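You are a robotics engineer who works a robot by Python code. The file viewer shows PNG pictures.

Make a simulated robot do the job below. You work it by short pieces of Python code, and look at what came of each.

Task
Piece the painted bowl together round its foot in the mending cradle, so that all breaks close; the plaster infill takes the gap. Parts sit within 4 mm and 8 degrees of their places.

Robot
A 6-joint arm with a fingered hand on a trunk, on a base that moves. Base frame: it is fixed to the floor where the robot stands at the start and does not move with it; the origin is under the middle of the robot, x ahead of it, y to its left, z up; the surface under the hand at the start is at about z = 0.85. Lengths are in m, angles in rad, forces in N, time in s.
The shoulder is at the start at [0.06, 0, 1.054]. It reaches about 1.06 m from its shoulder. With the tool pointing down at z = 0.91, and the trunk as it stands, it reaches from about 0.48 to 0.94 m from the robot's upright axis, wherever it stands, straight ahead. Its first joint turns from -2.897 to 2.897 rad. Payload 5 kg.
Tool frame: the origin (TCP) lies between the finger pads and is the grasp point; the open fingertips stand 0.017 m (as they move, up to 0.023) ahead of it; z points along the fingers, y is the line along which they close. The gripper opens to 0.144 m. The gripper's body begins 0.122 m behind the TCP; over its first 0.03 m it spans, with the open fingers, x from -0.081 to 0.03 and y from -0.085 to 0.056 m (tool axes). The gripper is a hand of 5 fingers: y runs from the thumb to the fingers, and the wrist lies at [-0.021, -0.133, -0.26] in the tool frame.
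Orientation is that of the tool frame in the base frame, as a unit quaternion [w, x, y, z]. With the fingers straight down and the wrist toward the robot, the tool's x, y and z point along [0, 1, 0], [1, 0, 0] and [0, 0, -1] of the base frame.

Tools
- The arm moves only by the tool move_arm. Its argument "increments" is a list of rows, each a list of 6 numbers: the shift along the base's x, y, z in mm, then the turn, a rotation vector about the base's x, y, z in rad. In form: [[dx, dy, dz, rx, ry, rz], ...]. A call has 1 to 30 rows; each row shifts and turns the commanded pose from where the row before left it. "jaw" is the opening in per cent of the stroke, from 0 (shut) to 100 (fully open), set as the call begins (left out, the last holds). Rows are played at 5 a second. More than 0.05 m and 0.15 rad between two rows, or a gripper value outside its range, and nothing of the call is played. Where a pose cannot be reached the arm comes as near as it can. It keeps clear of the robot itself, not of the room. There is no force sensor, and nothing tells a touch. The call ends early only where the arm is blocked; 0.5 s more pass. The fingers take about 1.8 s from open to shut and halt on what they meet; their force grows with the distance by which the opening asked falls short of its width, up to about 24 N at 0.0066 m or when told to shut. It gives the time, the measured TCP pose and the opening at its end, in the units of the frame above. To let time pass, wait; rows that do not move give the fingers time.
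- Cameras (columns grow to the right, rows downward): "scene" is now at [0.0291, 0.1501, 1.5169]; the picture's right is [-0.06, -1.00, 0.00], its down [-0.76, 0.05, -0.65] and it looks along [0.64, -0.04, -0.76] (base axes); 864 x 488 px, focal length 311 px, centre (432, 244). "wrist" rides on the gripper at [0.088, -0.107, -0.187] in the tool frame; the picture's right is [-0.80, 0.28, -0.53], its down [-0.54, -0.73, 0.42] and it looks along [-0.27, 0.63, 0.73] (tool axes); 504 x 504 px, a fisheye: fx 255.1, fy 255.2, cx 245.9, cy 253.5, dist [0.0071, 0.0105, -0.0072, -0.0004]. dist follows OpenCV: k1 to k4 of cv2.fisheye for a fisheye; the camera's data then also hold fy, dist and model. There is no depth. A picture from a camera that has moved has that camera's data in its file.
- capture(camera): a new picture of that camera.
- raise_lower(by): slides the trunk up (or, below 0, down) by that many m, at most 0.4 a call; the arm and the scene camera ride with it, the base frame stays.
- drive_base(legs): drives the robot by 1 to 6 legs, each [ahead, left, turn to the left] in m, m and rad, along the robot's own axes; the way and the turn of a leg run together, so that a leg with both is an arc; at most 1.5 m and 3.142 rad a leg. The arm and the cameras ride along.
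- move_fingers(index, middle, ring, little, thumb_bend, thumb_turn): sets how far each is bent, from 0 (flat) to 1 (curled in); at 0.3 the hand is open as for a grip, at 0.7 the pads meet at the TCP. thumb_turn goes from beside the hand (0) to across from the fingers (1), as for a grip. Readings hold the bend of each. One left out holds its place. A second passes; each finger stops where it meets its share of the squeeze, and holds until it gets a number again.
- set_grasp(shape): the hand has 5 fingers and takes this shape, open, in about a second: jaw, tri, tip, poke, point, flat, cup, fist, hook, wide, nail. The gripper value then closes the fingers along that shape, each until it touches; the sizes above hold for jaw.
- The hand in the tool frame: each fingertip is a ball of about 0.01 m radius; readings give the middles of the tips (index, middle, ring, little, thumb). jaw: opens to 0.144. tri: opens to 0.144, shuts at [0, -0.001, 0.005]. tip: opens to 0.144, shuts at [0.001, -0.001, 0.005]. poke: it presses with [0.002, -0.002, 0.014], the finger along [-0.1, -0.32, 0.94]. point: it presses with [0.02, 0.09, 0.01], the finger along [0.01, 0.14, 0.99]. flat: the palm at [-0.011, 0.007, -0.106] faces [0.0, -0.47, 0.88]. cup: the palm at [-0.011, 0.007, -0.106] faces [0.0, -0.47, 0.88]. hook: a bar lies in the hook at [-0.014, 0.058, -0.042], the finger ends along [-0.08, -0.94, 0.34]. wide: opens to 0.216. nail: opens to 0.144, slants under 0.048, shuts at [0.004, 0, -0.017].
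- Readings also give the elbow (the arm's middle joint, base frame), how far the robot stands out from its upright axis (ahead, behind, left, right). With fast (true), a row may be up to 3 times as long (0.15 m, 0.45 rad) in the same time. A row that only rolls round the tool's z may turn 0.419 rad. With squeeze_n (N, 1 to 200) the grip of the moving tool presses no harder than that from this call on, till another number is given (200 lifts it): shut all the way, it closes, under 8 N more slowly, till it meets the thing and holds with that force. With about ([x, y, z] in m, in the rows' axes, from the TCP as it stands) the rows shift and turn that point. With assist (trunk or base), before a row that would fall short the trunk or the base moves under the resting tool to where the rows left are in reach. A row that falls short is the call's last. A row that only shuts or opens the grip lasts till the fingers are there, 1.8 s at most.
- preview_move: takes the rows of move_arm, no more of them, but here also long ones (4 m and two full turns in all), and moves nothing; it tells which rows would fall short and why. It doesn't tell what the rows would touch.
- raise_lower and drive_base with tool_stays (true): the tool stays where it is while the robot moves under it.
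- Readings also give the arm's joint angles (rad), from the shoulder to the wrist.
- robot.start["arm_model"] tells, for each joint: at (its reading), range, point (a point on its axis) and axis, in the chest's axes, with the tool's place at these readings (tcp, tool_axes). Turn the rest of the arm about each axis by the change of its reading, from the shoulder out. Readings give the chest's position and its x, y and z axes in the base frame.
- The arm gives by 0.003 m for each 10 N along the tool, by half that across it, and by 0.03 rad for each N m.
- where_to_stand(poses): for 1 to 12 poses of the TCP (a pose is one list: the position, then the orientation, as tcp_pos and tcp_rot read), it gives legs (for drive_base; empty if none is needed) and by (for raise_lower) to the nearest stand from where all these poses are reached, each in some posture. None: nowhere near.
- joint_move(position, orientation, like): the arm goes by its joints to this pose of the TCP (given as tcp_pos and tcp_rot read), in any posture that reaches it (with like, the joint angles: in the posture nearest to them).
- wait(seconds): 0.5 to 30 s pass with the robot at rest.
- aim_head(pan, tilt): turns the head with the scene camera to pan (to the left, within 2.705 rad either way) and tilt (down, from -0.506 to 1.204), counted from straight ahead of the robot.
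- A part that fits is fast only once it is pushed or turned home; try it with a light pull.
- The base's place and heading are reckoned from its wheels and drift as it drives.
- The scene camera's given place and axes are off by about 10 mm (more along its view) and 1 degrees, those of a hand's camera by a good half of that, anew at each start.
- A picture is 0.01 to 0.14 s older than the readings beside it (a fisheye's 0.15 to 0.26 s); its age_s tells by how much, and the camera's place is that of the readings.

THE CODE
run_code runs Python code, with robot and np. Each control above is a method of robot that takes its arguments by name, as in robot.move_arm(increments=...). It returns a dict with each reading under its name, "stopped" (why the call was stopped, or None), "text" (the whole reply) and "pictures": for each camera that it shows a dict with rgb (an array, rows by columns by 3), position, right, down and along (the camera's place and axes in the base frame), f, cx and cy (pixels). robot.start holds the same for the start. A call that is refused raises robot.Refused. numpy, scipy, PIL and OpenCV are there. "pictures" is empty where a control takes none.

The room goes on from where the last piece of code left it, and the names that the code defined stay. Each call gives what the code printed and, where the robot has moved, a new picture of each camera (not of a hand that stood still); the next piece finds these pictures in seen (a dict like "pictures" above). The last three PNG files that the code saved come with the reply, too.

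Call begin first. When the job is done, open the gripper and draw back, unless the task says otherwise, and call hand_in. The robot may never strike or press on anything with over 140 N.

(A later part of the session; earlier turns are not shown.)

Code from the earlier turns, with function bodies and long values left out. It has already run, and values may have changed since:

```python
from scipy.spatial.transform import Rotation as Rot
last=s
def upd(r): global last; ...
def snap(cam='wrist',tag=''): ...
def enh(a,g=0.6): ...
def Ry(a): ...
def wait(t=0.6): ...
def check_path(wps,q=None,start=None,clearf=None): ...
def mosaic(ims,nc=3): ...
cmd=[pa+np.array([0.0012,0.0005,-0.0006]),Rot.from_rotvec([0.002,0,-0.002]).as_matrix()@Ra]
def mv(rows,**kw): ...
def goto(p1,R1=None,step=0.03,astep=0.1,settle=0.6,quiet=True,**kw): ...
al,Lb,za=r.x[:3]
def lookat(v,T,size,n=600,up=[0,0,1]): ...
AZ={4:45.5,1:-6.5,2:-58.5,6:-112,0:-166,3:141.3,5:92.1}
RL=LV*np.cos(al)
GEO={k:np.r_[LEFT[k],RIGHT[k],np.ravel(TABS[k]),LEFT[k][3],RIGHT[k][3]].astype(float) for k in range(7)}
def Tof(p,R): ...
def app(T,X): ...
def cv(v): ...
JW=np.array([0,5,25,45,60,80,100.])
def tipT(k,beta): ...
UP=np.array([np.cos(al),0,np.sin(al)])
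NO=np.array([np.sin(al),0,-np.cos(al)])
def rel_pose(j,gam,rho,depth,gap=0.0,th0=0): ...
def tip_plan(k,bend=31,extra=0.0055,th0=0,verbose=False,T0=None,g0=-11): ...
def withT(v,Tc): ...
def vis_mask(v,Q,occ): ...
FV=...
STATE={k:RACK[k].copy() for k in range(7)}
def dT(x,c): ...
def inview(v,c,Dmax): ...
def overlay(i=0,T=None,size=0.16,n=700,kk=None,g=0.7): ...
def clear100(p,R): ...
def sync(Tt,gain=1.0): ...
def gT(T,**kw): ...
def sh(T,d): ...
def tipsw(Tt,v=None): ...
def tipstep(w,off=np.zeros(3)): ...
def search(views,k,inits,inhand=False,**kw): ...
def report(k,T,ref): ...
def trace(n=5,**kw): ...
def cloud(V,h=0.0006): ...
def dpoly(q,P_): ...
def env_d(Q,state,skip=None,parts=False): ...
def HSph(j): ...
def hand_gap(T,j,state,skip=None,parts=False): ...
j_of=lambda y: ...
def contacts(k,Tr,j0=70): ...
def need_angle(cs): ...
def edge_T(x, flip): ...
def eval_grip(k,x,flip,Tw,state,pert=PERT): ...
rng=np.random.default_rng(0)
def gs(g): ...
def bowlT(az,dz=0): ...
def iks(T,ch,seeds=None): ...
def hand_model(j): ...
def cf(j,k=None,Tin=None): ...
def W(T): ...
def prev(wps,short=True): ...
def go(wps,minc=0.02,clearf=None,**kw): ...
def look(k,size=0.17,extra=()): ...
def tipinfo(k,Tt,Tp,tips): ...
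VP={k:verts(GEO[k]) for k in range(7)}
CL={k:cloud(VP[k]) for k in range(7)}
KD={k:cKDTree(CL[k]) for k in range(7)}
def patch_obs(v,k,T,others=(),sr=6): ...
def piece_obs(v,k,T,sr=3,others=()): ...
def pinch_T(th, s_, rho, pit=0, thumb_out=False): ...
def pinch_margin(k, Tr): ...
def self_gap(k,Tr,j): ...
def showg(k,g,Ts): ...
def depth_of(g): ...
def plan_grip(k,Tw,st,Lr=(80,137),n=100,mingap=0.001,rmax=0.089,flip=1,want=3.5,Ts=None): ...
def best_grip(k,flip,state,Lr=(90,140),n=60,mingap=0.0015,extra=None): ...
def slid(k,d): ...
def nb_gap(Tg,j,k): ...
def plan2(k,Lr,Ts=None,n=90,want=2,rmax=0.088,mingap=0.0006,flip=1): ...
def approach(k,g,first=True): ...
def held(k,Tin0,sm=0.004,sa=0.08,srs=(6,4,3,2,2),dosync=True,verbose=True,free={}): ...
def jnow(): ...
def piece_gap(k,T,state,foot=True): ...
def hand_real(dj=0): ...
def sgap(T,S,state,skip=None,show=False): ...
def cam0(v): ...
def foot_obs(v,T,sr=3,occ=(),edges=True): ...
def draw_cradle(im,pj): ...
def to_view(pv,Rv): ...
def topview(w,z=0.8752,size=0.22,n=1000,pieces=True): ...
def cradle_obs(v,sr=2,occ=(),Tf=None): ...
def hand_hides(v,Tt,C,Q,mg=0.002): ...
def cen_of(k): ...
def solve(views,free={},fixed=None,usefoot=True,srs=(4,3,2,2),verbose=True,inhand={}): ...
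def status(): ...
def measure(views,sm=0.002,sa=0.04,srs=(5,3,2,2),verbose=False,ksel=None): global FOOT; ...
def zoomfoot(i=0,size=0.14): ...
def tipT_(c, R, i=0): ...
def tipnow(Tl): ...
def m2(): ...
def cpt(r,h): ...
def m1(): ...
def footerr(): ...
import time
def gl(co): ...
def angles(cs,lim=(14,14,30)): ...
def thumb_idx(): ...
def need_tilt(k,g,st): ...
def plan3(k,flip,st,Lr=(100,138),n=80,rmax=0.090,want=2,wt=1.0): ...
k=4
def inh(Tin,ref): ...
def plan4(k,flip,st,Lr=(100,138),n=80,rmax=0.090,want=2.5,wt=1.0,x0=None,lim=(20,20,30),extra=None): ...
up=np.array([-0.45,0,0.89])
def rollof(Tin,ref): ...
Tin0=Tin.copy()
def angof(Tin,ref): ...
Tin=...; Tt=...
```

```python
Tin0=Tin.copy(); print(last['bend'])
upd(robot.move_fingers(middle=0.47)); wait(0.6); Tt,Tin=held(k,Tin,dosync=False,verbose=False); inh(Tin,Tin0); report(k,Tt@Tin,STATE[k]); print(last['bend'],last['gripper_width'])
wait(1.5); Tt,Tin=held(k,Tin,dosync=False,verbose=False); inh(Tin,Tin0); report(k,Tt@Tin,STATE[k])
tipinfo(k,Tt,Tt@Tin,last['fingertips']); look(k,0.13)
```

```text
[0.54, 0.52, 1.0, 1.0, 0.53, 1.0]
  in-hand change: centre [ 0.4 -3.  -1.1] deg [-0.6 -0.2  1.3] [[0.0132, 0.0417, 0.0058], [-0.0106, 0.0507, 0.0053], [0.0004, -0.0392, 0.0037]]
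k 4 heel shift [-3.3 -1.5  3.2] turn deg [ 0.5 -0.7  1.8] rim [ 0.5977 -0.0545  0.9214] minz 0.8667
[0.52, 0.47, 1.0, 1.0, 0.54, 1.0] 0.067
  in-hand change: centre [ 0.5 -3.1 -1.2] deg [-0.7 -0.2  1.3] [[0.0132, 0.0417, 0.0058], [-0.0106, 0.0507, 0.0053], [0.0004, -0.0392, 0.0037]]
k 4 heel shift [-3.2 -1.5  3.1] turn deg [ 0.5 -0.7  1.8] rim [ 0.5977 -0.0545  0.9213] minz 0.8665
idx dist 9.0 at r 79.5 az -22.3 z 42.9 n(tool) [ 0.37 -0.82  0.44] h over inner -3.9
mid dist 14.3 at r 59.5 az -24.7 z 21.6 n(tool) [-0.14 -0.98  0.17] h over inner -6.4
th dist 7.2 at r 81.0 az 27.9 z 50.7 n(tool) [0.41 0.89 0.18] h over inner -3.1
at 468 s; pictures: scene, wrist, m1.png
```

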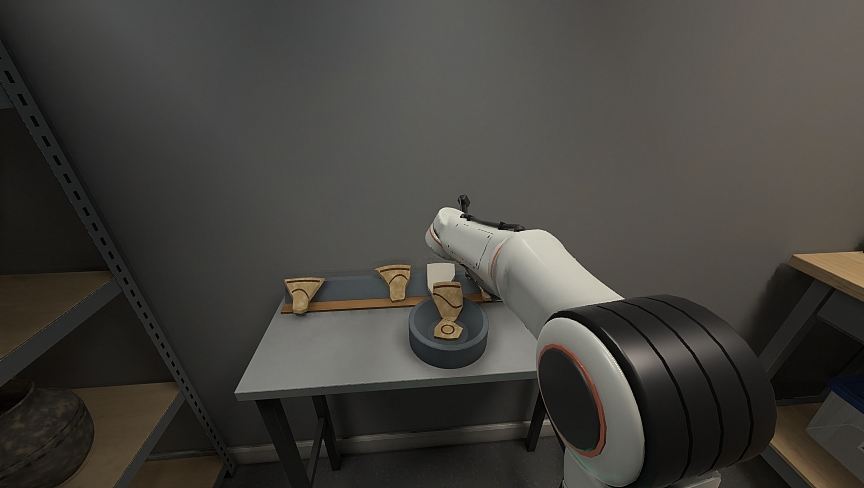

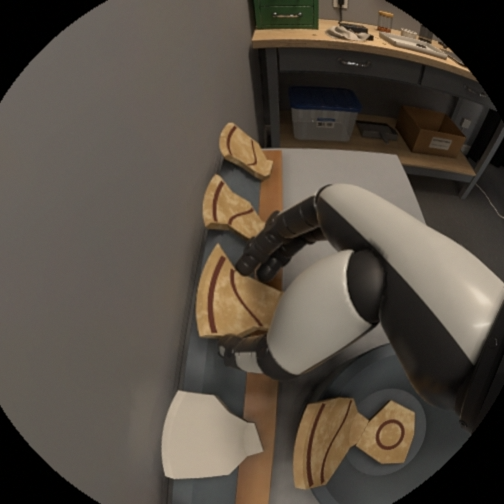

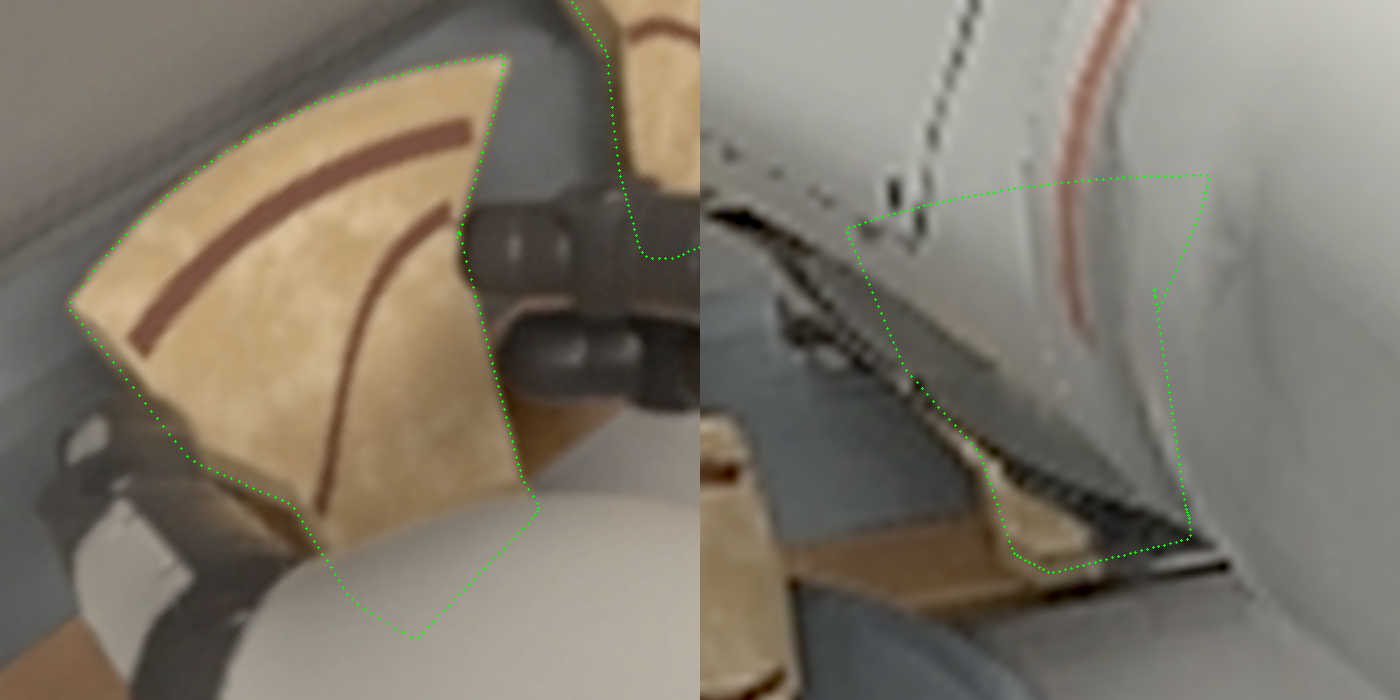

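```python
def hand2(dy=0.0,mid='flat'):
    # thumb + index from the readings (opened by dy each), the middle finger flat or curled
    f_=np.array(last['fingertips']); ji,jt=float(j_of(f_[0,1]+dy)),float(j_of(-f_[4,1]-0.001+dy)); n0=len(hand_model(50)['S'])
    S=HSph(ji).copy(); St=HSph(jt); it=thumb_idx(); S[it]=St[it]; S[1]=[f_[0,0],f_[0,1]+dy,f_[0,2],0.0095]; S[2]=[f_[4,0],f_[4,1]-dy,f_[4,2],0.0105]
    drop=[0,3,4,8,7,len(S)-1]+list(range(n0+7,n0+14)); S=np.delete(S,drop,0)
    if mid=='flat': ex=[np.r_[np.array([-0.016,0.046,-0.112])*(1-t)+np.array([-0.02,0.15,-0.03])*t,0.012] for t in np.linspace(0,1,9)]
    else: ex=[[-0.014,0.038,-0.042,0.011],[-0.013,0.0,-0.043,0.011],[-0.013,0.019,-0.041,0.011],[-0.015,0.045,-0.075,0.011]]
    return np.r_[S,ex]
def tabnormal(k):
    a_=GEO[k][8:10]; b_=GEO[k][10:12]; n_=np.array([-(b_-a_)[1],(b_-a_)[0]]); n_/=np.linalg.norm(n_); return np.degrees(np.arctan2(n_[1],n_[0])),a_@n_
for k_ in range(7): print(k_,np.round(tabnormal(k_),1),end='; ')
print()
for i in range(7):
    a_,b_=FV[i],FV[(i+1)%7]; n_=np.array([-(b_-a_)[1],(b_-a_)[0]]); n_/=np.linalg.norm(n_); print(np.degrees(np.arctan2(n_[1],n_[0])).round(1),(a_@n_*1000).round(1),end='; ')
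print()
iT=np.linalg.inv(Tin)
for az in (76,155,173,-127):
    for b in (0,2,4,6): print(az,b,round(sgap(bowlT(az)@tipT(k,b)@iT,hand2(0),STATE,k)*1000,1),round(sgap(bowlT(az)@tipT(k,b)@iT,hand2(0.005),STATE,k)*1000,1),piece_gap(k,bowlT(az)@tipT(k,b),STATE))
    Ts=bowlT(az)@tipT(k,3)@iT; mids=[W(sh(bowlT(a_)@iT,[0,0,0.12])) for a_ in np.linspace(0,az,4)]
    wps=[(cmd[0]+[-0.02,0,0.1],cmd[1])]+mids+[W(Ts)]; print(prev(wps),check_path(wps,start=cmd,clearf=cf(47,k,Tin)))
print([ (j_['range']) for j_ in robot.start['arm_model']['joints']] if 'joints' in robot.start['arm_model'] else robot.start['arm_model'])
```

```text
0 [-12.9  27.8]; 1 [-22.   28.5]; 2 [ 9.2 27.6]; 3 [21.7 27.1]; 4 [ 6.9 28.2]; 5 [-9.3 30.9]; 6 [-8.5 31.1]; 
-26.8 28.7; -49.5 27.2; -120.0 30.6; -179.5 27.5; 162.2 27.2; 83.1 30.5; 52.0 27.9; 
76 0 -11.7 -11.7 {'cradle': 0.0, 'foot': -3.4, 1: 19.5}
76 2 -10.0 -10.0 {'cradle': 0.0, 'foot': -3.4, 1: 19.4}
76 4 -8.2 -8.2 {'cradle': 0.0, 'foot': -3.5, 1: 19.3}
76 6 -9.4 -9.4 {'cradle': 0.0, 'foot': -3.5, 1: 19.3}
every row is in reach {'clear': -0.0094, 'ikerr': 0.0, 'jump': 0.34, 'm5': 0.66, 'q': array([ 0.1193, -0.265 ,  0.    ,  2.2915,  0.9039,  0.6951, -0.2546])}
155 0 -9.2 -9.2 {'cradle': 0.0, 'foot': 0.2}
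155 2 -12.9 -12.9 {'cradle': 0.0, 'foot': 0.0}
155 4 -15.4 -15.4 {'cradle': 0.0, 'foot': -0.1}
155 6 -14.9 -14.9 {'cradle': 0.0, 'foot': -0.3}
every row is in reach {'clear': -0.0147, 'ikerr': 0.0, 'jump': 0.31, 'm5': 0.66, 'q': array([ 0.1935,  0.4293,  0.    ,  1.4797, -0.0176,  2.2119, -1.5968])}
173 0 -9.2 -9.2 {'cradle': 0.0, 'foot': 0.3}
173 2 -12.9 -12.9 {'cradle': 0.0, 'foot': 0.2}
173 4 -15.5 -15.5 {'cradle': 0.0, 'foot': 0.0}
173 6 -18.5 -18.5 {'cradle': 0.0, 'foot': -0.1}
would fall short: row 5, 6 (row 5: joint 5 at its end (1 is at the shoulder); short by 0.01 m and 0.14 rad; another posture of the arm reaches the last pose; with assist the robot looks for a place from which the rows are in reach) {'clear': -0.0147, 'ikerr': 0.0847, 'jump': 0.31, 'm5': 0.66, 'q': array([ 0.1259,  0.5705,  0.    ,  1.2672, -0.4207,  2.6092, -2.023 ])}
-127 0 -23.2 -23.2 {'cradle': 0.0, 'foot': -1.6, 1: 20.0}
-127 2 -27.1 -27.1 {'cradle': 0.0, 'foot': -1.7, 1: 20.0}
-127 4 -30.8 -30.8 {'cradle': 0.0, 'foot': -1.8, 1: 20.0}
-127 6 -34.5 -34.5 {'cradle': 0.0, 'foot': -1.9, 1: 20.0}
would fall short: row 4, 5, 6 (row 4: joint 5 at its end (1 is at the shoulder); short by 0.029 m and 0.489 rad; the last pose is in reach with the trunk moved by 0.2 m; with assist the robot looks for a place from which the rows are in reach) {'clear': -0.029, 'ikerr': 0.46223, 'jump': 0.21, 'm5': 1.25, 'q': array([-0.1271,  0.5567,  0.    ,  1.287 , -1.3679,  2.8423,  2.982 ])}
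{'at': [0.69586, -0.23702, 0.0, 1.98426, 0.20525, 1.09275, -1.19817], 'range': [[-2.86234, 2.86234], [-1.46608, 2.05949], [0.0, 0.0], [0.03491, 2.56563], [-2.86234, 2.86234], [-2.86234, 2.86234], [-3.00197, 3.00197]], 'point': [[0.0597, 0.0, -0.1714], [0.0597, 0.0001, 0.0003], [0.0405, 0.016, 0.1034], [0.025, 0.0289, 0.3533], [0.1295, -0.0583, 0.3688], [0.3403, -0.2344, 0.3199], [0.3825, -0.2344, 0.264]], 'axis': [[0.0003, 0.0, -1.0], [0.641, 0.7675, 0.0002], [0.0, 0.0, 0.0], [0.641, 0.7675, 0.0002], [0.7557, -0.6311, -0.1752], [0.9451, 0.3152, 0.0862], [0.6022, -0.0002, -0.7984]], 'slides': [False, False, False, False, False, False, False], 'tcp': [0.4737, -0.2132, 0.0598], 'tool_axes': [[0.0002, 1.0, -0.0002], [1.0, -0.0002, 0.0004], [0.0004, -0.0002, -1.0]]}
at 468 s; pictures: scene, wrist
```

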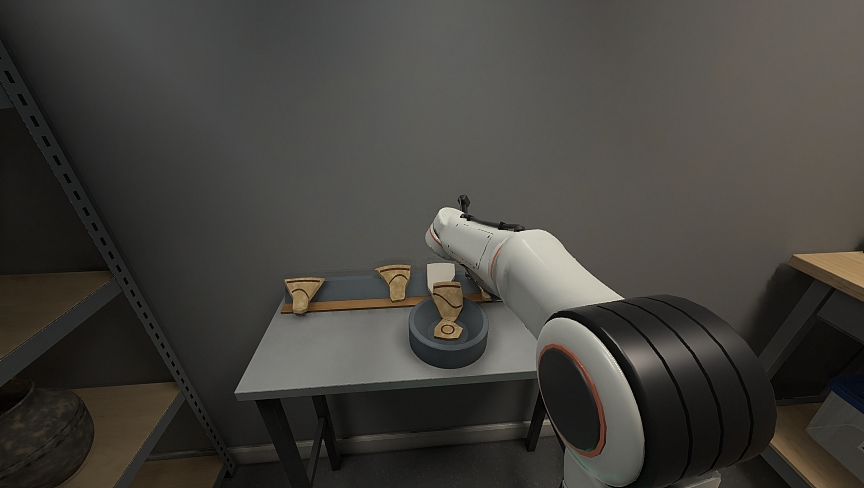

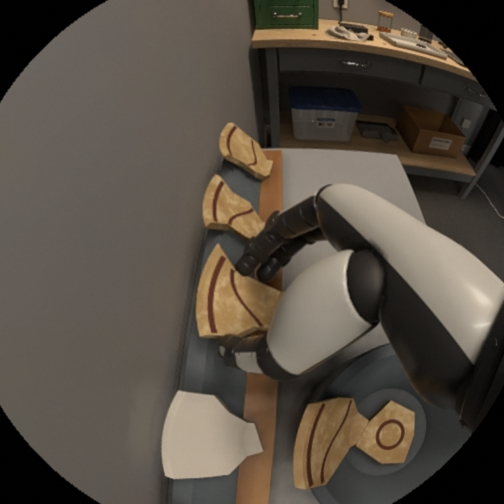

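```python
S=hand2(0); Ts=bowlT(155)@iT; d=env_d(app(Ts,S[:,:3]),STATE,k,True)
for m_,v_ in d.items():
    gp=v_-S[:,3]; i=gp.argmin()
    if gp[i]<0.01: print(m_,round(gp[i]*1000,1),S[i])
# put back: aim at its resting pose
Tt,Tin=held(k,Tin,verbose=False)
Trest=STATE[k].copy(); Trest[1,3]+=0.001
Tg=Trest@np.linalg.inv(Tin); print('move',((Tg[:3,3]-cmd[0])*1000).round(1),np.degrees(Rot.from_matrix(Tg[:3,:3]@cmd[1].T).as_rotvec()).round(1), sgap(Tg,hand_real(),STATE,k))
gT(sh(Tg,[0,0,0.0015]),step=0.002,astep=0.02); Tt,Tin=held(k,Tin,verbose=False); report(k,Tt@Tin,Trest)
Tg=Trest@np.linalg.inv(Tin); gT(Tg,step=0.001,astep=0.02); Tt,Tin=held(k,Tin,verbose=False,dosync=False); report(k,Tt@Tin,Trest)
```

```text
cradle -6.1 [0.0132 0.0417 0.0058 0.0095]
1 -9.2 [-0.066  0.036 -0.112  0.016]
sync [-0.7  0.1  0.6] [ 1.  0. -0.]
move [ 3.   2.3 -4.3] [-1.   0.7 -1.7] 0.0021040210718682867
sync [ 1.   0.3 -0.6] [-3.  1.  3.]
k 4 heel shift [0.7 0.1 1.1] turn deg [-0.2 -0.   0.1] rim [ 0.6017 -0.0528  0.9176] minz 0.8636
k 4 heel shift [-0.4 -1.4  0.7] turn deg [-0.2  0.   0. ] rim [ 0.6005 -0.0543  0.9174] minz 0.8635
at 471 s; pictures: scene, wrist
```

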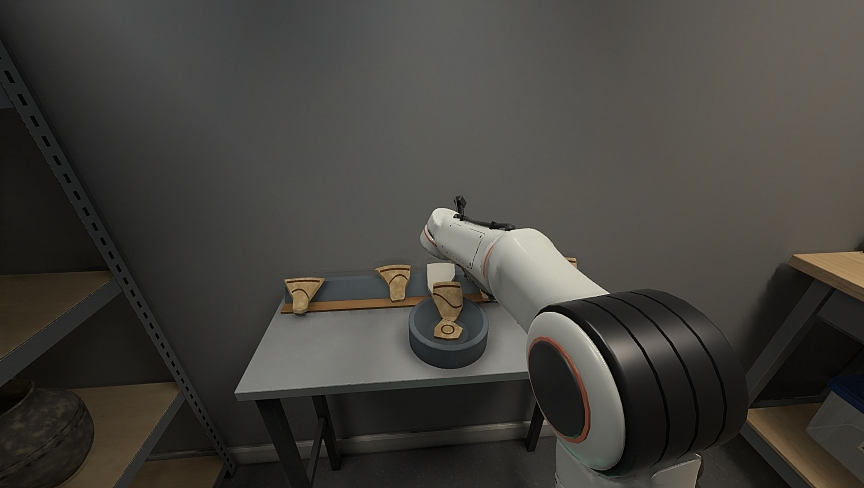

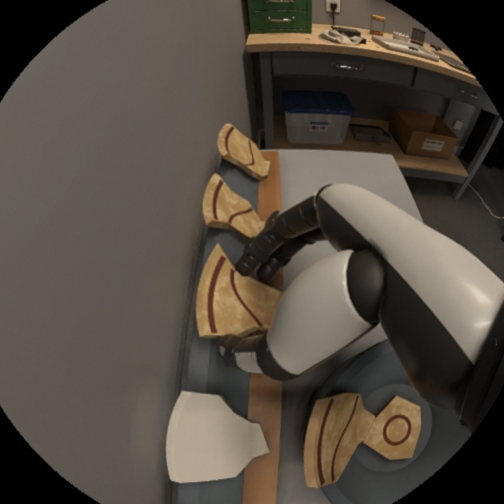

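```python
goto(cmd[0]+[0.0002,0,-0.0008],step=0.001)
mv([[0]*6]*3,jaw=56); wait(0.5); print(np.array(last['fingertips']).round(4)[[0,1,4]])
v=snap(); Tl,Ps=solve([v],free={k:(Trest,0.003,0.05)},srs=(6,4,3,2,2),verbose=False); report(k,Ps[k],Trest); STATE[k]=Ps[k]; tipinfo(k,Tl[0],Ps[k],v['tips'])
back=-cmd[1][:,2]; goto(cmd[0]+back*0.015,step=0.005,settle=0); goto(cmd[0]+back*0.03+[0,0,0.02],step=0.02,settle=0)
go([(cmd[0]+[-0.03,0,0.09],Ry(25)@cmd[1])],minc=0.008,clearf=cf(56))
upd(robot.set_grasp(shape='tip')); wait(1.0)
TIPS={}
for j_ in (100,70,55,45,35,20,5):
    mv([[0]*6]*2,jaw=j_); wait(0.9); TIPS[j_]=np.array(last['fingertips']); print(j_,last['gripper_width'],(TIPS[j_]*1000).round(1).tolist())
    if j_==55: v55=snap(); vs55=snap('scene')
Tl,Ps=solve([v55],free={k:(STATE[k],0.002,0.03)},verbose=False); report(k,Ps[k],STATE[k])
im,pj=lookat(solve.cams[0],app(Tl[0],np.array([0,0.0,-0.02])),0.2,700); im2,pj=lookat(cv(vs55),app(Tl[0],np.array([0,0.0,-0.04])),0.3,700)
mosaic([enh(im,0.5),enh(im2,0.6)],2).save('m1.png')
```

```text
[[ 0.013   0.0502  0.0063]
 [-0.0109  0.0517  0.0061]
 [-0.0002 -0.052   0.0041]]
k 4 heel shift [-0.1 -0.5 -0.2] turn deg [0.1 0.2 0.2] rim [ 0.6008 -0.0535  0.9162] minz 0.8626
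idx dist 16.8 at r 81.2 az -23.1 z 45.1 n(tool) [ 0.38 -0.9   0.2 ] h over inner -7.7
mid dist 15.5 at r 59.5 az -24.7 z 20.8 n(tool) [-0.15 -0.98  0.15] h over inner -7.4
th dist 18.6 at r 85.6 az 27.2 z 52.5 n(tool) [0.41 0.9  0.18] h over inner -8.7
100 0.1376 [[0.7, 81.4, 3.6], [-11.8, -4.9, -67.5], [-35.2, -9.2, -78.8], [-51.5, -11.4, -87.7], [0.1, -83.3, 2.7]]
70 0.1013 [[0.1, 60.4, 6.2], [-11.8, -5.2, -66.0], [-34.5, -10.1, -77.8], [-52.5, -12.0, -86.9], [0.5, -62.4, 4.9]]
55 0.0801 [[-0.3, 49.6, 6.4], [-11.7, -5.0, -67.3], [-34.2, -10.5, -79.3], [-51.8, -11.6, -88.3], [0.1, -51.1, 3.8]]
45 0.0633 [[0.1, 42.3, 6.2], [-11.7, -5.0, -67.3], [-35.3, -10.2, -77.9], [-51.8, -11.6, -88.3], [0.5, -44.1, 3.6]]
35 0.0536 [[0.9, 35.5, 5.3], [-11.7, -5.0, -67.3], [-35.4, -9.6, -78.7], [-51.8, -11.6, -88.3], [0.2, -36.9, 3.7]]
20 0.0284 [[0.9, 25.3, 5.5], [-13.0, -5.7, -66.8], [-35.1, -9.3, -77.6], [-51.1, -10.5, -87.6], [0.2, -25.5, 2.8]]
5 0.0089 [[1.7, 12.7, 5.2], [-12.6, -4.6, -67.3], [-35.0, -10.3, -79.0], [-51.5, -11.3, -86.3], [-0.5, -15.0, 4.3]]
k 4 heel shift [0.1 0.1 0.6] turn deg [ 0.2 -0.2  0.1] rim [ 0.6009 -0.0535  0.917 ] minz 0.8631
at 497 s; pictures: scene, wrist, m1.png
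```

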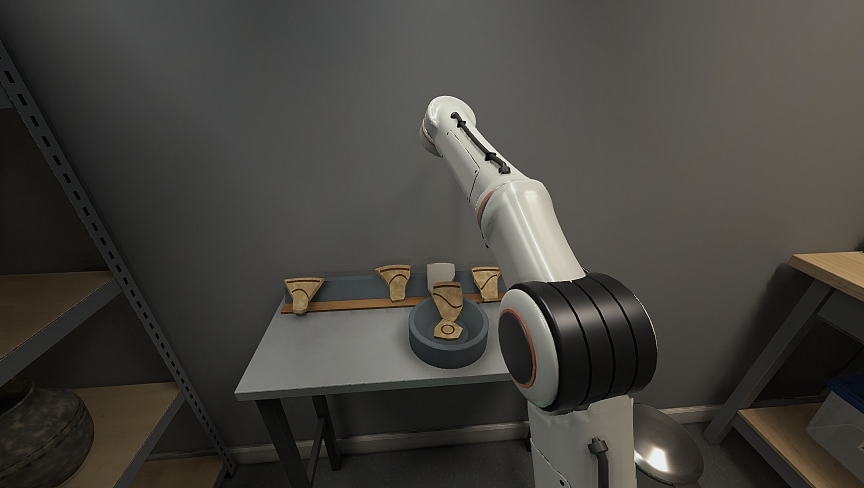

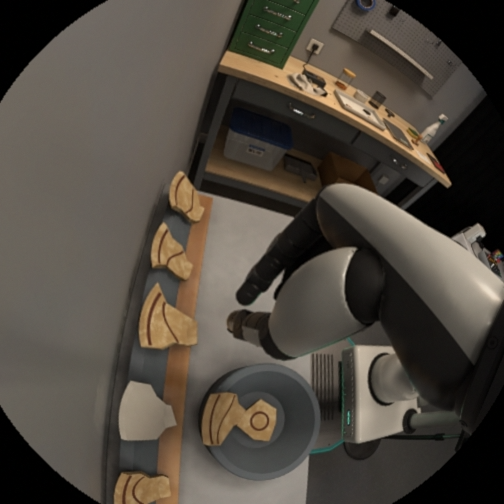

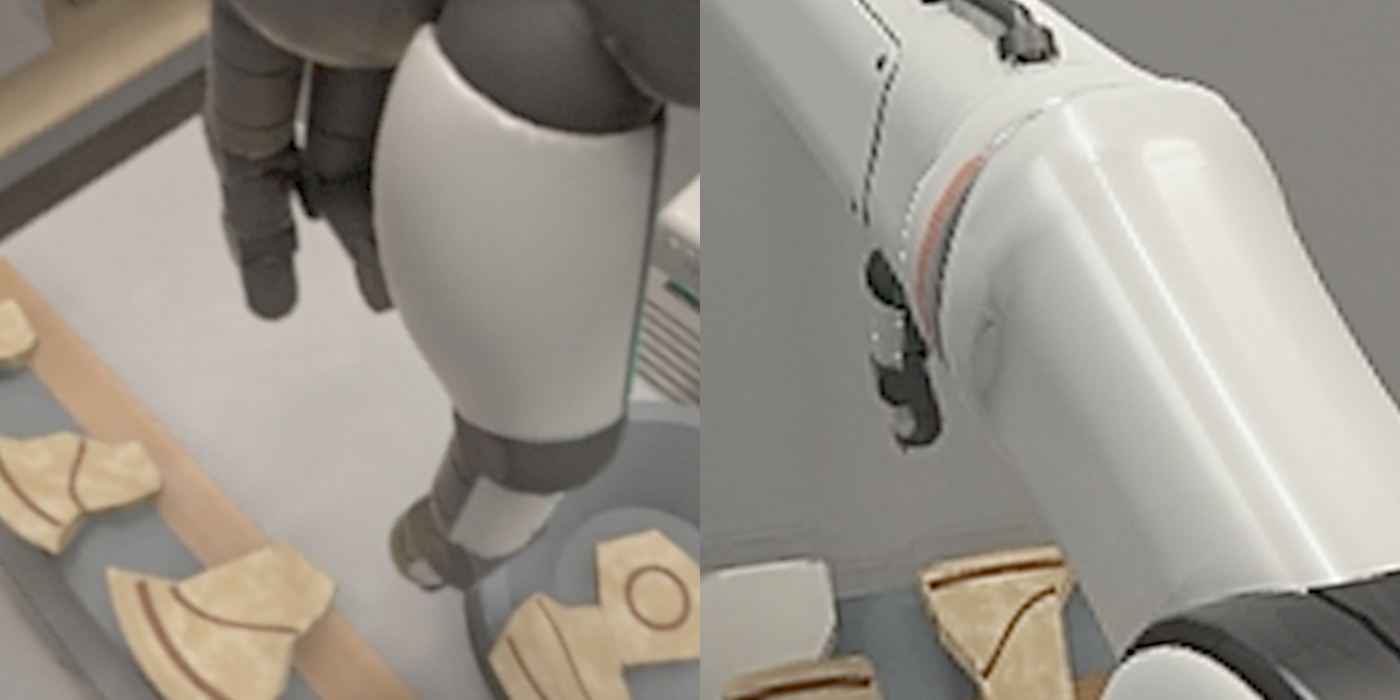

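```python
_TM={}
def TSph(j):
    j=int(round(j))
    if j not in _TM:
        S=HSph(j).copy(); n0=len(hand_model(50)['S'])
        ii=[1,5,6]+list(range(n0,n0+7))
        for i in ii: S[i,0]-=0.012*np.clip((S[i,2]+0.105)/0.11,0,1)
        S[1,3]=0.0095; S[2,3]=0.0105
        S=np.delete(S,[0,3,4,8,7,len(S)-1]+list(range(n0+7,n0+14)),0)
        ex=[[-0.014,0.04,-0.044,0.011],[-0.013,0.002,-0.04,0.011],[-0.013,0.021,-0.04,0.011],[-0.015,0.045,-0.078,0.011],[-0.012,-0.005,-0.067,0.01]]
        _TM[j]=np.r_[S,ex]
    return _TM[j]
def contacts2(k,Tr):
    out=[]
    for x,z,sg,r_,sls in [(0.0003,0.006,1,0.0092,[38,36,28,18,8,-4,-16]),(0.0002,0.0038,-1,0.0085,[28,27,22,18,14,5,-8])]:
        y=0.08; t=np.array([0,0.004,0.008,0.012])[:,None]
        for it in range(25):
            sl=np.radians(np.interp(j_of(y),JW,sls)); c=app(Tr,np.array([x,sg*y,z])+t*np.array([0,sg*np.sin(sl),-np.cos(sl)])); d,ix=KD[k].query(c); m=d.argmin()
            if d[m]-r_<5e-5 or y<0.005: break
            y-=d[m]-r_
        if d[m]-r_>3e-4: return None
        out.append((CL[k][ix[m]],(CL[k][ix[m]]-c[m])/d[m],y))
    return out
def ang2(cs):
    u=cs[1][0]-cs[0][0]; u/=np.linalg.norm(u); return np.degrees(np.arccos(np.clip([u@cs[0][1],-u@cs[1][1]],-1,1)))
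PERT2=[UP*0.002,-UP*0.002,NO*0.002,-NO*0.002]
def parts2(T,S,st,skip=None):
    return {m:round(float((v_-S[:,3]).min()*1000),1) for m,v_ in env_d(app(T,S[:,:3]),st,skip,True).items() if (v_-S[:,3]).min()<0.035}
def eval2(k,x,flip,st,Tst,rmax):
    x=np.array(x,float); Tr=edge_T(x,flip); cs=contacts2(k,Tr)
    if cs is None: return None
    x[5]+=(cs[0][2]-(cs[1][2]-0.001))/2*1000*(-1 if flip else 1); Tr=edge_T(x,flip); cs=contacts2(k,Tr)
    if cs is None: return None
    an=[ang2(cs)]
    for p in PERT2:
        c=contacts2(k,sh(Tr,p))
        if c is None: return None
        an.append(ang2(c))
    jc=float(j_of(cs[0][2])); jo=jc+7; pr=parts2(st[k]@Tr,TSph(jo),st,k); pc=parts2(st[k]@Tr,TSph(jc),st,k); rack=min(pr.get('rack',30),pc.get('rack',30))
    oth=min([v_ for m,v_ in pr.items() if m not in('rack','wall')]+[30]); wall=pr.get('wall',35)
    ps=parts2(Tst@Tr,TSph(jc+5),st,k) if Tst is not None else {}; cr=ps.get('cradle',30); so=min([v_ for m,v_ in ps.items() if m!='cradle']+[30])
    rr=[np.hypot(*c[0][:2])*1000 for c in cs]; A=np.max(an,0)
    cost=A.max()+0.2*A.min()+15*max(0,1.0-rack)+6*max(0,4-oth)+3*max(0,12-wall)+2.5*max(0,1.5-cr)+2*max(0,8-so)+6*max(0,max(rr)-rmax)+0.15*max(0,25-x[3])+0.3*abs(x[4])+0.1*abs(x[2])
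    return dict(x=x,Tr=Tr,cs=cs,A0=an[0],A=A,jc=jc,jo=jo,pr=pr,ps=ps,rr=rr,c=cost,flip=flip,rack=rack)
def plant(k,flip,st,Tst,Lr=(118,146),n=70,rmax=91,pit=(15,30),x0=None):
    co_=lambda g:999 if g is None else g['c']
    pop=[eval2(k,[rng.uniform(*Lr),rng.uniform(-3,9),rng.uniform(-18,18),rng.uniform(*pit),rng.uniform(-5,5),0] if x0 is None else x0+rng.normal(size=6)*[1,0.5,1.5,1,1,0]*(i>0),flip,st,Tst,rmax) for i in range(n if x0 is None else 10)]
    pop=sorted(pop,key=co_)[:4]
    for it in range(n*4):
        i=it%len(pop); x=pop[i]['x']+rng.normal(size=6)*[2.5,1.2,3,3,2,0]*(1 if it<2*n else 0.4); x[0]=np.clip(x[0],*Lr); x[3]=np.clip(x[3],*pit); h=eval2(k,x,flip,st,Tst,rmax)
        if co_(h)<co_(pop[i]): pop[i]=h
        if it==2*n: pop=sorted(pop,key=co_)[:2]
    g=min(pop,key=co_); print(k,'flip',flip,'x',g['x'].round(1),'A',g['A0'].round(0),g['A'].round(0),'r',np.round(g['rr']),'jc %.0f'%g['jc'],'rack',g['pr'],'stage',g['ps'],'cost %.1f'%g['c']); return g
STG={k_:162.2-tabnormal(k_)[0] for k_ in range(7)}; print({a_:round(b_,1) for a_,b_ in STG.items()})
st=dict(STATE); t0=time.time(); GT={}
for k_ in (4,2,5,6,0):
    GT[k_]=plant(k_,1,st,bowlT(STG[k_])); st[k_]=bowlT(AZ[k_])
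GT[3]=plant(3,1,st,None,rmax=94); print(time.time()-t0)
```

```text
{0: np.float64(175.1), 1: np.float64(184.2), 2: np.float64(153.0), 3: np.float64(140.5), 4: np.float64(155.3), 5: np.float64(171.5), 6: np.float64(170.7)}
4 flip 1 x [129.6   4.    2.4  16.5   0.7  -0.2] A [33. 13.] [37. 15.] r [89. 88.] jc 52 rack {'wall': 19.1, 'rack': 1.0, 3: 17.1, 5: 12.8} stage {'cradle': 4.3} cost 42.0
2 flip 1 x [135.3   6.4  -7.4  26.8  -3.2   3.3] A [14. 31.] [23. 35.] r [91. 91.] jc 57 rack {'wall': 33.9, 'rack': 1.4, 3: 19.4, 4: 26.9} stage {'cradle': 4.4} cost 43.1
5 flip 1 x [132.7  -1.8  -3.4  21.4   0.8   0.8] A [24. 26.] [26. 27.] r [91. 90.] jc 41 rack {'rack': 1.7, 6: 4.4} stage {'cradle': 4.1} cost 33.5
6 flip 1 x [136.4   4.   -6.4  28.9  -4.    2.6] A [10. 18.] [16. 20.] r [91. 90.] jc 52 rack {'wall': 21.8, 'rack': 1.3} stage {'cradle': 4.6, 5: 23.5} cost 25.1
0 flip 1 x [126.5   0.1   1.   15.1   3.3   0.8] A [34. 32.] [36. 32.] r [90. 91.] jc 60 rack {'wall': 15.5, 'rack': 1.1} stage {'cradle': 1.2, 4: 30.7, 5: 8.9, 6: -5.5} cost 73.0
3 flip 1 x [137.9   4.1   2.1  27.   -2.5  -3.5] A [1. 2.] [2. 3.] r [90. 90.] jc 49 rack {'wall': 17.7, 'rack': 10.6, 1: 5.2, 2: 7.9, 4: 19.8} stage {} cost 4.0
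14.380289316177368
at 497 s; pictures: none, as the robot has not moved
```

```python
def cft(j,k=None,Tin=None):
    def f(p,R):
        T=Tof(p,R); d=sgap(T,TSph(j),STATE,k)
        if Tin is not None: d=min(d,env_d(app(T@Tin,VP[k]),STATE,k).min())
        return d
    return f
def tinfo(k,Tt,Tp,tips):
    for nm,i in (('idx',0),('th',4)):
        c=app(np.linalg.inv(Tp)@Tt,np.array(tips[i])); d,ix=KD[k].query(c); p=CL[k][ix]
        print('  ',nm,'dist %.1f'%(d*1000),'at r %.1f az %.1f'%(np.hypot(*p[:2])*1000,np.degrees(np.arctan2(p[1],p[0]))),'n(tool)',((Tp[:3,:3].T@Tt[:3,:3]).T@(p-c)/d).round(2),'h %.1f'%(1000*((c[2]-0.005)*np.cos(al)-(np.hypot(*c[:2])-RL[0])*np.sin(al))))
def pre_pick(k,g):
    mv([[0]*6]*2,jaw=float(g['jo']),squeeze_n=200); wait(0.9)
    Tg=STATE[k]@g['Tr']; back=-Tg[:3,2]
    go([W(sh(Tg,back*0.08+[0,0,0.02])),W(sh(Tg,back*0.045))],minc=0.006,clearf=cft(g['jo']))
    v=snap(); Tl,Ps=solve([v],free={k:(STATE[k],0.002,0.03)},verbose=False); report(k,Ps[k],STATE[k]); sync(Tl[0]); return Ps[k]
def close2(k,Tin,sq=10):
    Tin0=Tin.copy(); mv([[0]*6],jaw=0,squeeze_n=4); wait(1.2); Tt,Tin=held(k,Tin,dosync=False,verbose=False); inh(Tin,Tin0)
    mv([[0]*6]*2,squeeze_n=sq); wait(1.0); Tt,Tin=held(k,Tin,dosync=False,verbose=False); inh(Tin,Tin0); tinfo(k,Tt,Tt@Tin,last['fingertips']); report(k,Tt@Tin,STATE[k]); return Tt,Tin
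k=4; g=GT[4]; Pk=pre_pick(k,g)
Tg=approach(k,g)
v=snap(); Tl,Ps=solve([v],free={k:(STATE[k],0.001,0.01)},verbose=False); tinfo(k,Tl[0],Ps[k],v['tips']); Tin=np.linalg.inv(Tl[0])@Ps[k]; look(k,0.15)
```

```text
k 4 heel shift [0.  0.4 1. ] turn deg [ 0.  -0.2 -0. ] rim [ 0.6009 -0.0531  0.9174] minz 0.8635
sync [-1.5 -2.7 -0.9] [-2. -2.  4.]
sync [0.1 1.3 1.3] [-3. -2. -4.]
sync [ 2.2 -0.3 -0.1] [2. 1. 2.]
sync [-0.9  0.6 -1. ] [2. 1. 2.]
off (tool axes) [ 0.3 -0.4  0.7]
sync [ 0.5  0.4 -0.6] [1. 2. 1.]
off (tool axes) [-0.   0.7 -0.9]
sync [-0.4 -0.7  0.8] [1. 2. 1.]
off (tool axes) [-0.   0.3 -0.7]
sync [-0.3 -0.3  0.7] [ 1.  1. -7.]
   idx dist 14.1 at r 90.7 az -27.1 n(tool) [ 0.53 -0.84 -0.11] h -9.8
   th dist 13.0 at r 89.9 az 26.6 n(tool) [0.27 0.95 0.14] h -6.8
at 510 s; pictures: scene, wrist, m1.png
```

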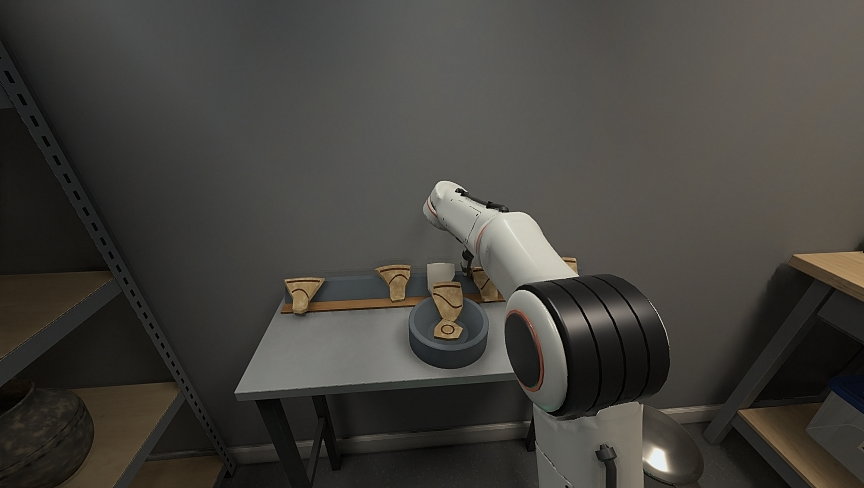

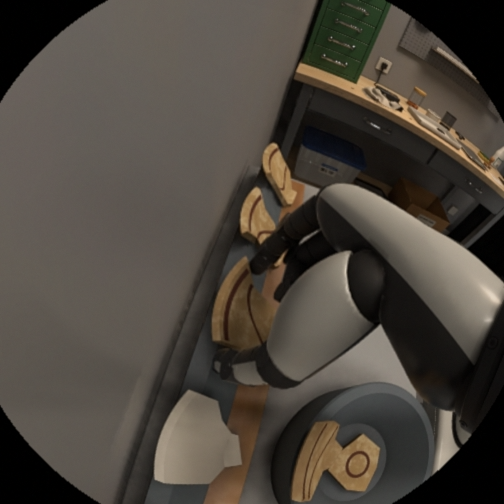

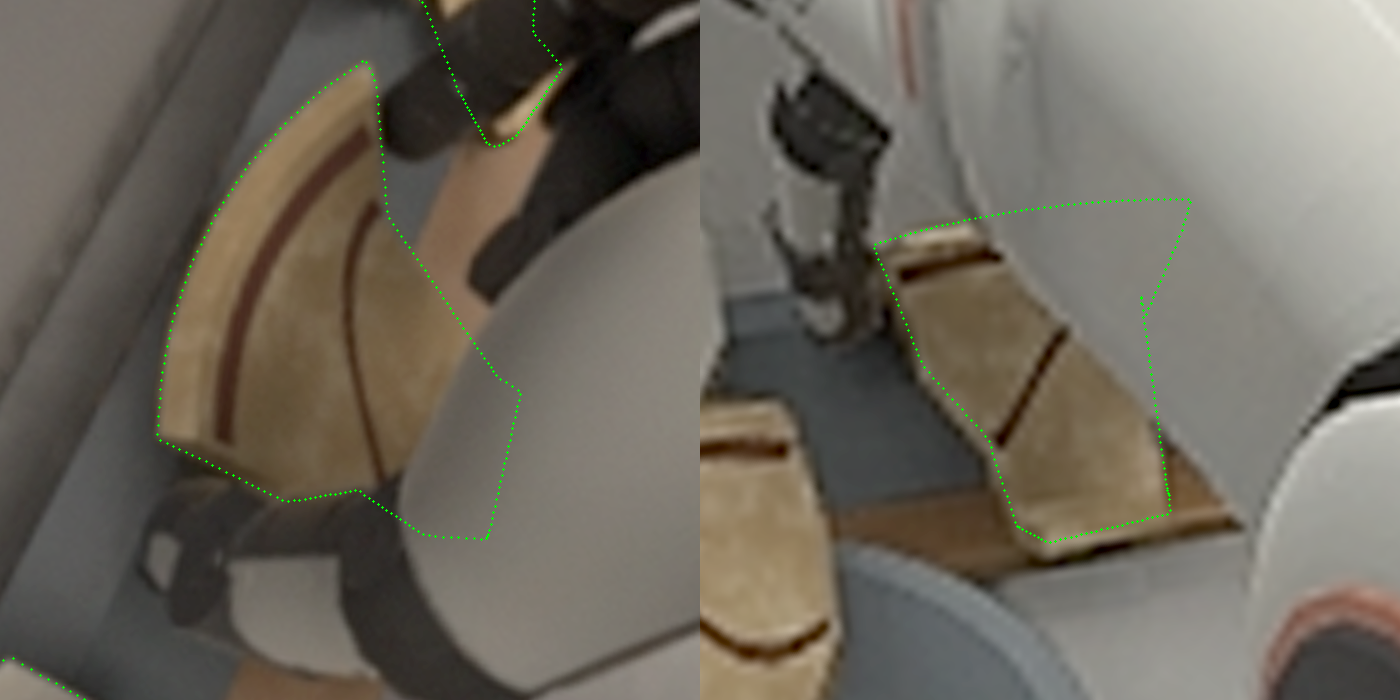

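```python
Tt,Tin=close2(k,Tin)
def lifttest(k,Tin,ds=(0.002,0.002,0.003),lim=3,up=np.array([-0.4,0,0.92])):
    Tin0=Tin.copy()
    for d in ds:
        goto(cmd[0]+up*d,step=0.002); Tt,Tin=held(k,Tin,dosync=False,verbose=False); inh(Tin,Tin0); print('  minz %.4f'%app(Tt@Tin,VP[k])[:,2].min(),last['gripper_width'])
        if angof(Tin,Tin0)>lim: print('SLIP'); break
    tinfo(k,Tt,Tt@Tin,last['fingertips']); return Tt,Tin
if angof(Tin,np.linalg.inv(g['Tr']))<5: Tt,Tin=lifttest(k,Tin)
look(k,0.15)
```

```text
in-hand change: centre [ 0.8 -1.1  0.2] deg [ 0.1 -0.1  2.9] [[0.0009, 0.045, 0.0058], [-0.0124, -0.0041, -0.0779], [-0.0006, -0.0463, 0.0051]]
  in-hand change: centre [ 4.4 -6.8  0.8] deg [ 0.6 -2.2  8.6] [[-0.0005, 0.0377, 0.0051], [-0.0132, -0.0029, -0.0833], [-0.001, -0.0418, 0.0037]]
   idx dist 7.2 at r 78.5 az -21.8 n(tool) [ 0.59 -0.43  0.68] h 5.3
   th dist 7.1 at r 89.6 az 26.6 n(tool) [0.31 0.95 0.04] h -7.7
k 4 heel shift [ 3.4 -8.9  2.4] turn deg [ 0.6 -2.3  8.7] rim [ 0.602  -0.0552  0.9206] minz 0.8637
at 514 s; pictures: scene, wrist, m1.png
```

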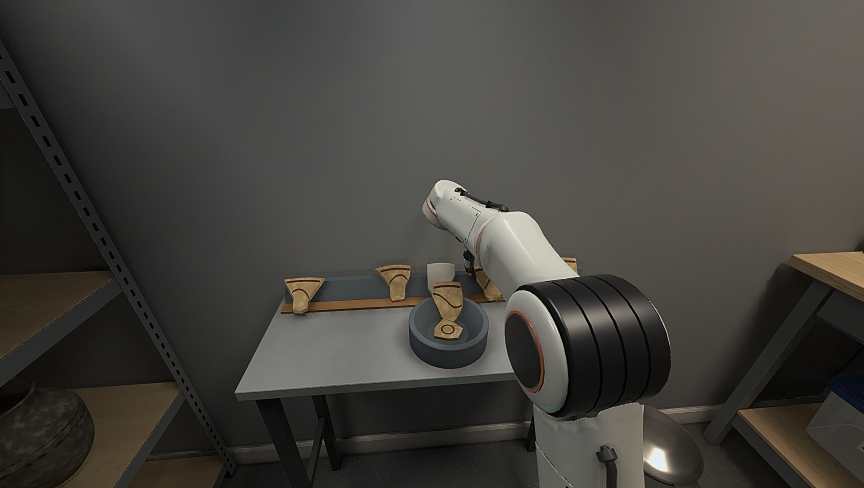

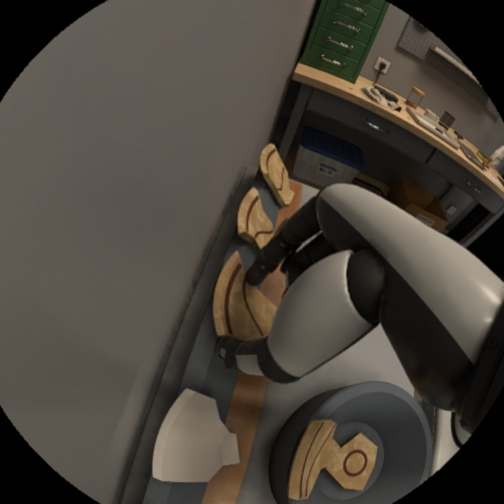

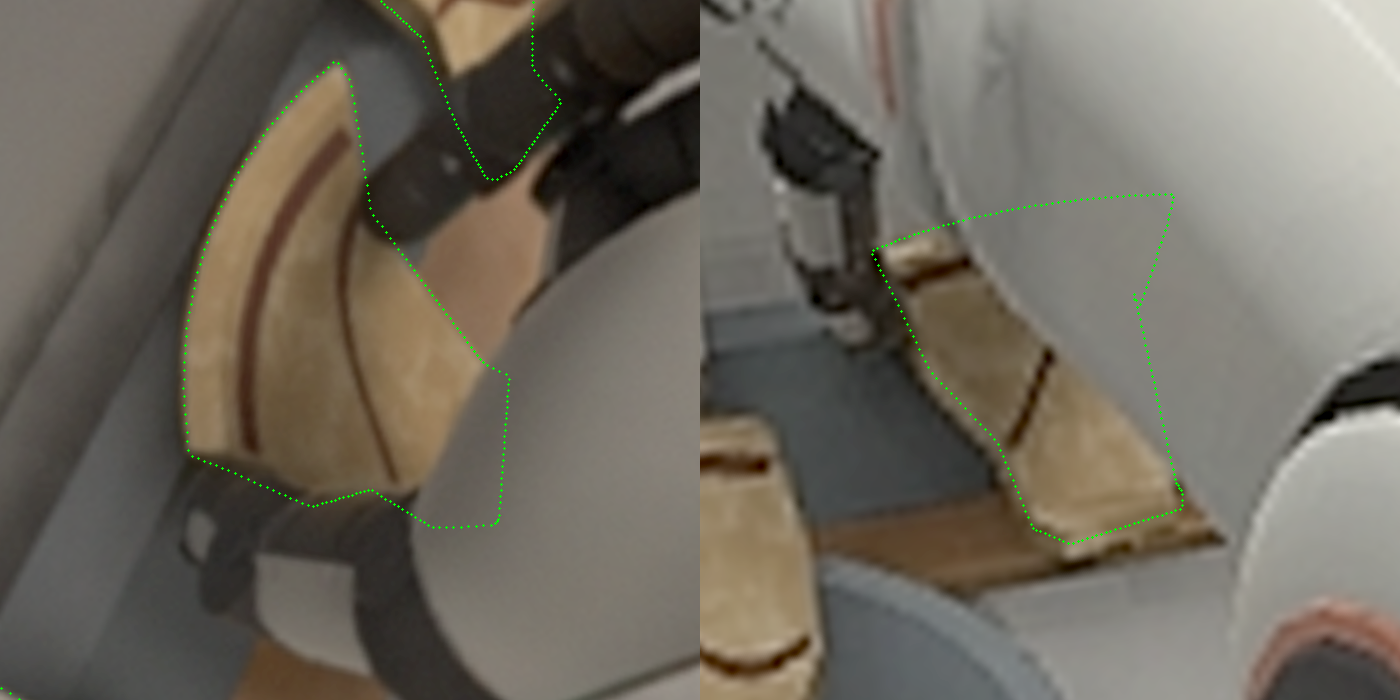

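```python
Tin0=Tin.copy(); wait(1.5); Tt,Tin=held(k,Tin,dosync=False,verbose=False); inh(Tin,Tin0); print(last['gripper_width'])
if angof(Tin,Tin0)<1.5: Tt,Tin=lifttest(k,Tin,ds=(0.002,0.002,0.002))
im=overlay(0,app(Tt,np.array([0,0.035,0.005])),0.06,700,kk=[],g=0.4); im2=overlay(0,app(Tt,np.array([0,-0.04,0.005])),0.06,700,kk=[],g=0.4); mosaic([im,im2],2).save('m1.png')
```

```text
in-hand change: centre [-0.  -0.1 -0.3] deg [0.1 0.1 0. ] [[-0.0005, 0.0377, 0.0051], [-0.0132, -0.0029, -0.0833], [-0.001, -0.0418, 0.0037]]
0.0592
  in-hand change: centre [ 1.4 -2.5 -0. ] deg [ 0.6 -0.8  1.1] [[-0.0014, 0.037, 0.0057], [-0.0132, -0.0029, -0.0833], [-0.0005, -0.0383, 0.0038]]
  minz 0.8637 0.0536
  in-hand change: centre [ 2.  -3.3 -0.9] deg [ 0.5 -1.8  1. ] [[-0.0013, 0.0355, 0.0047], [-0.0132, -0.0029, -0.0833], [-0.0009, -0.0382, 0.004]]
  minz 0.8632 0.0535
  in-hand change: centre [ -0.6 -10.   -1.9] deg [ -1.3   0.6 -11.3] [[0.0014, 0.0228, 0.0035], [-0.0129, -0.0033, -0.0807], [-0.0003, -0.0237, 0.0028]]
  minz 0.8646 0.035
SLIP
   idx dist 9.4 at r 79.1 az -5.4 n(tool) [0.33 0.13 0.93] h 9.6
   th dist 5.8 at r 82.8 az 27.6 n(tool) [0.36 0.28 0.89] h 4.7
at 519 s; pictures: scene, wrist, m1.png
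```

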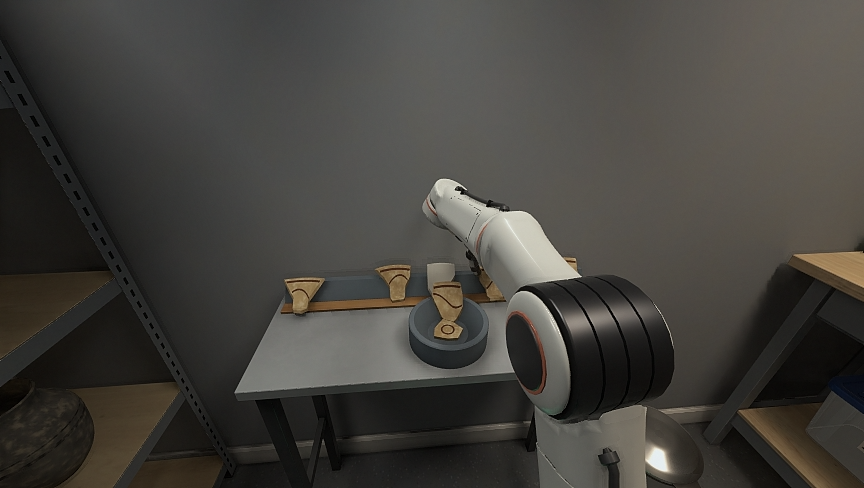

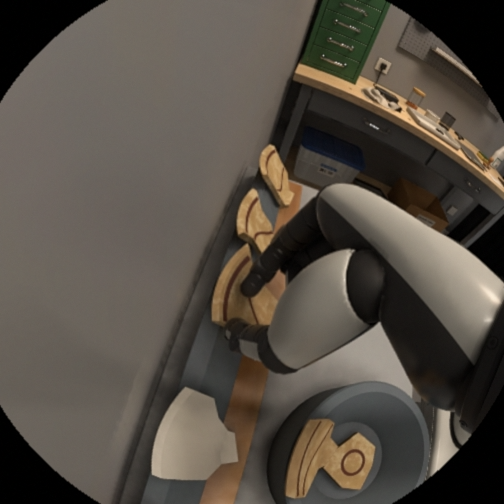

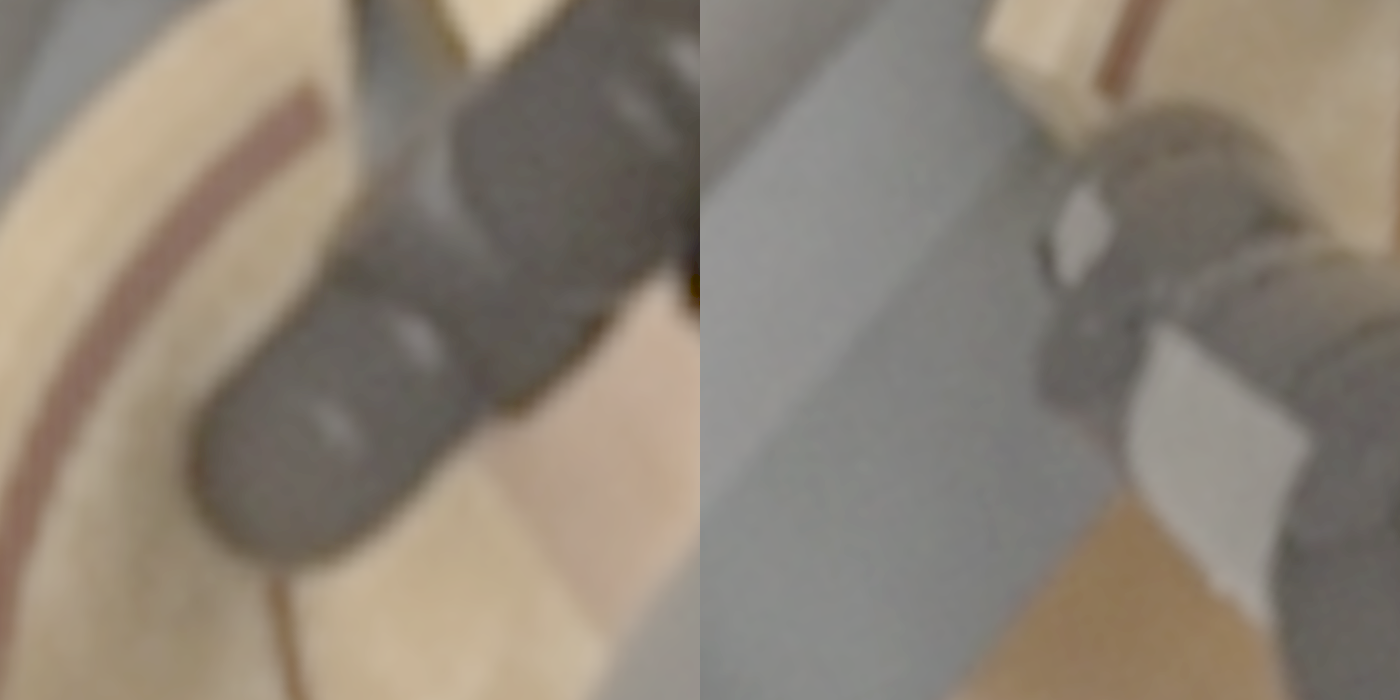

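```python
Pk=Tt@Tin; b_=-cmd[1][:,2]*1000
mv([[*map(float,b_*0.004),0,0,0]]*2+[[*map(float,b_*0.008),0,0,0]]*4,jaw=40); wait(0.6)
go([(cmd[0]+[-0.02,0,0.0],Ry(-15)@cmd[1])],minc=0.006,clearf=cft(40))
v=snap(); Tl,Ps=solve([v],free={k:(Pk,0.004,0.06),5:(STATE[5],0.003,0.05)},srs=(8,6,4,3,2,2)); report(k,Ps[k],STATE[k]); report(5,Ps[5],STATE[5]); look(k,0.22)
```

```text
obs [(0, 1, 200, 0.7), (0, 3, 71, 0.6), (0, 6, 147, 0.6), (0, 7, 78, 0.2), (0, 4, 129, 0.4), (0, 5, 120, 0.5), (0, -1, 103, 0.5)]
cam corr [[-0.9, -0.1, -0.2, 0.5, -0.3, 3.0]]
piece 4 shift mm [-0.6 -1.3 -2.6] turn deg [-0.1  0.5  0.2] sd [0.2 0.4 0.7 0.4 0.3 0.2]
piece 5 shift mm [-0.5  0.5  0.7] turn deg [-0.2  0.1 -0.1] sd [0.3 0.8 0.9 0.4 0.6 0.2]
k 4 heel shift [  2.1 -15.9   0.3] turn deg [-0.5 -1.1 -2.2] rim [ 0.6017 -0.0708  0.9171] minz 0.8622
k 5 heel shift [-0.6  0.4  0.7] turn deg [-0.2  0.1 -0.1] rim [ 0.6075 -0.1603  0.9317] minz 0.8626
at 523 s; pictures: scene, wrist, m1.png
```

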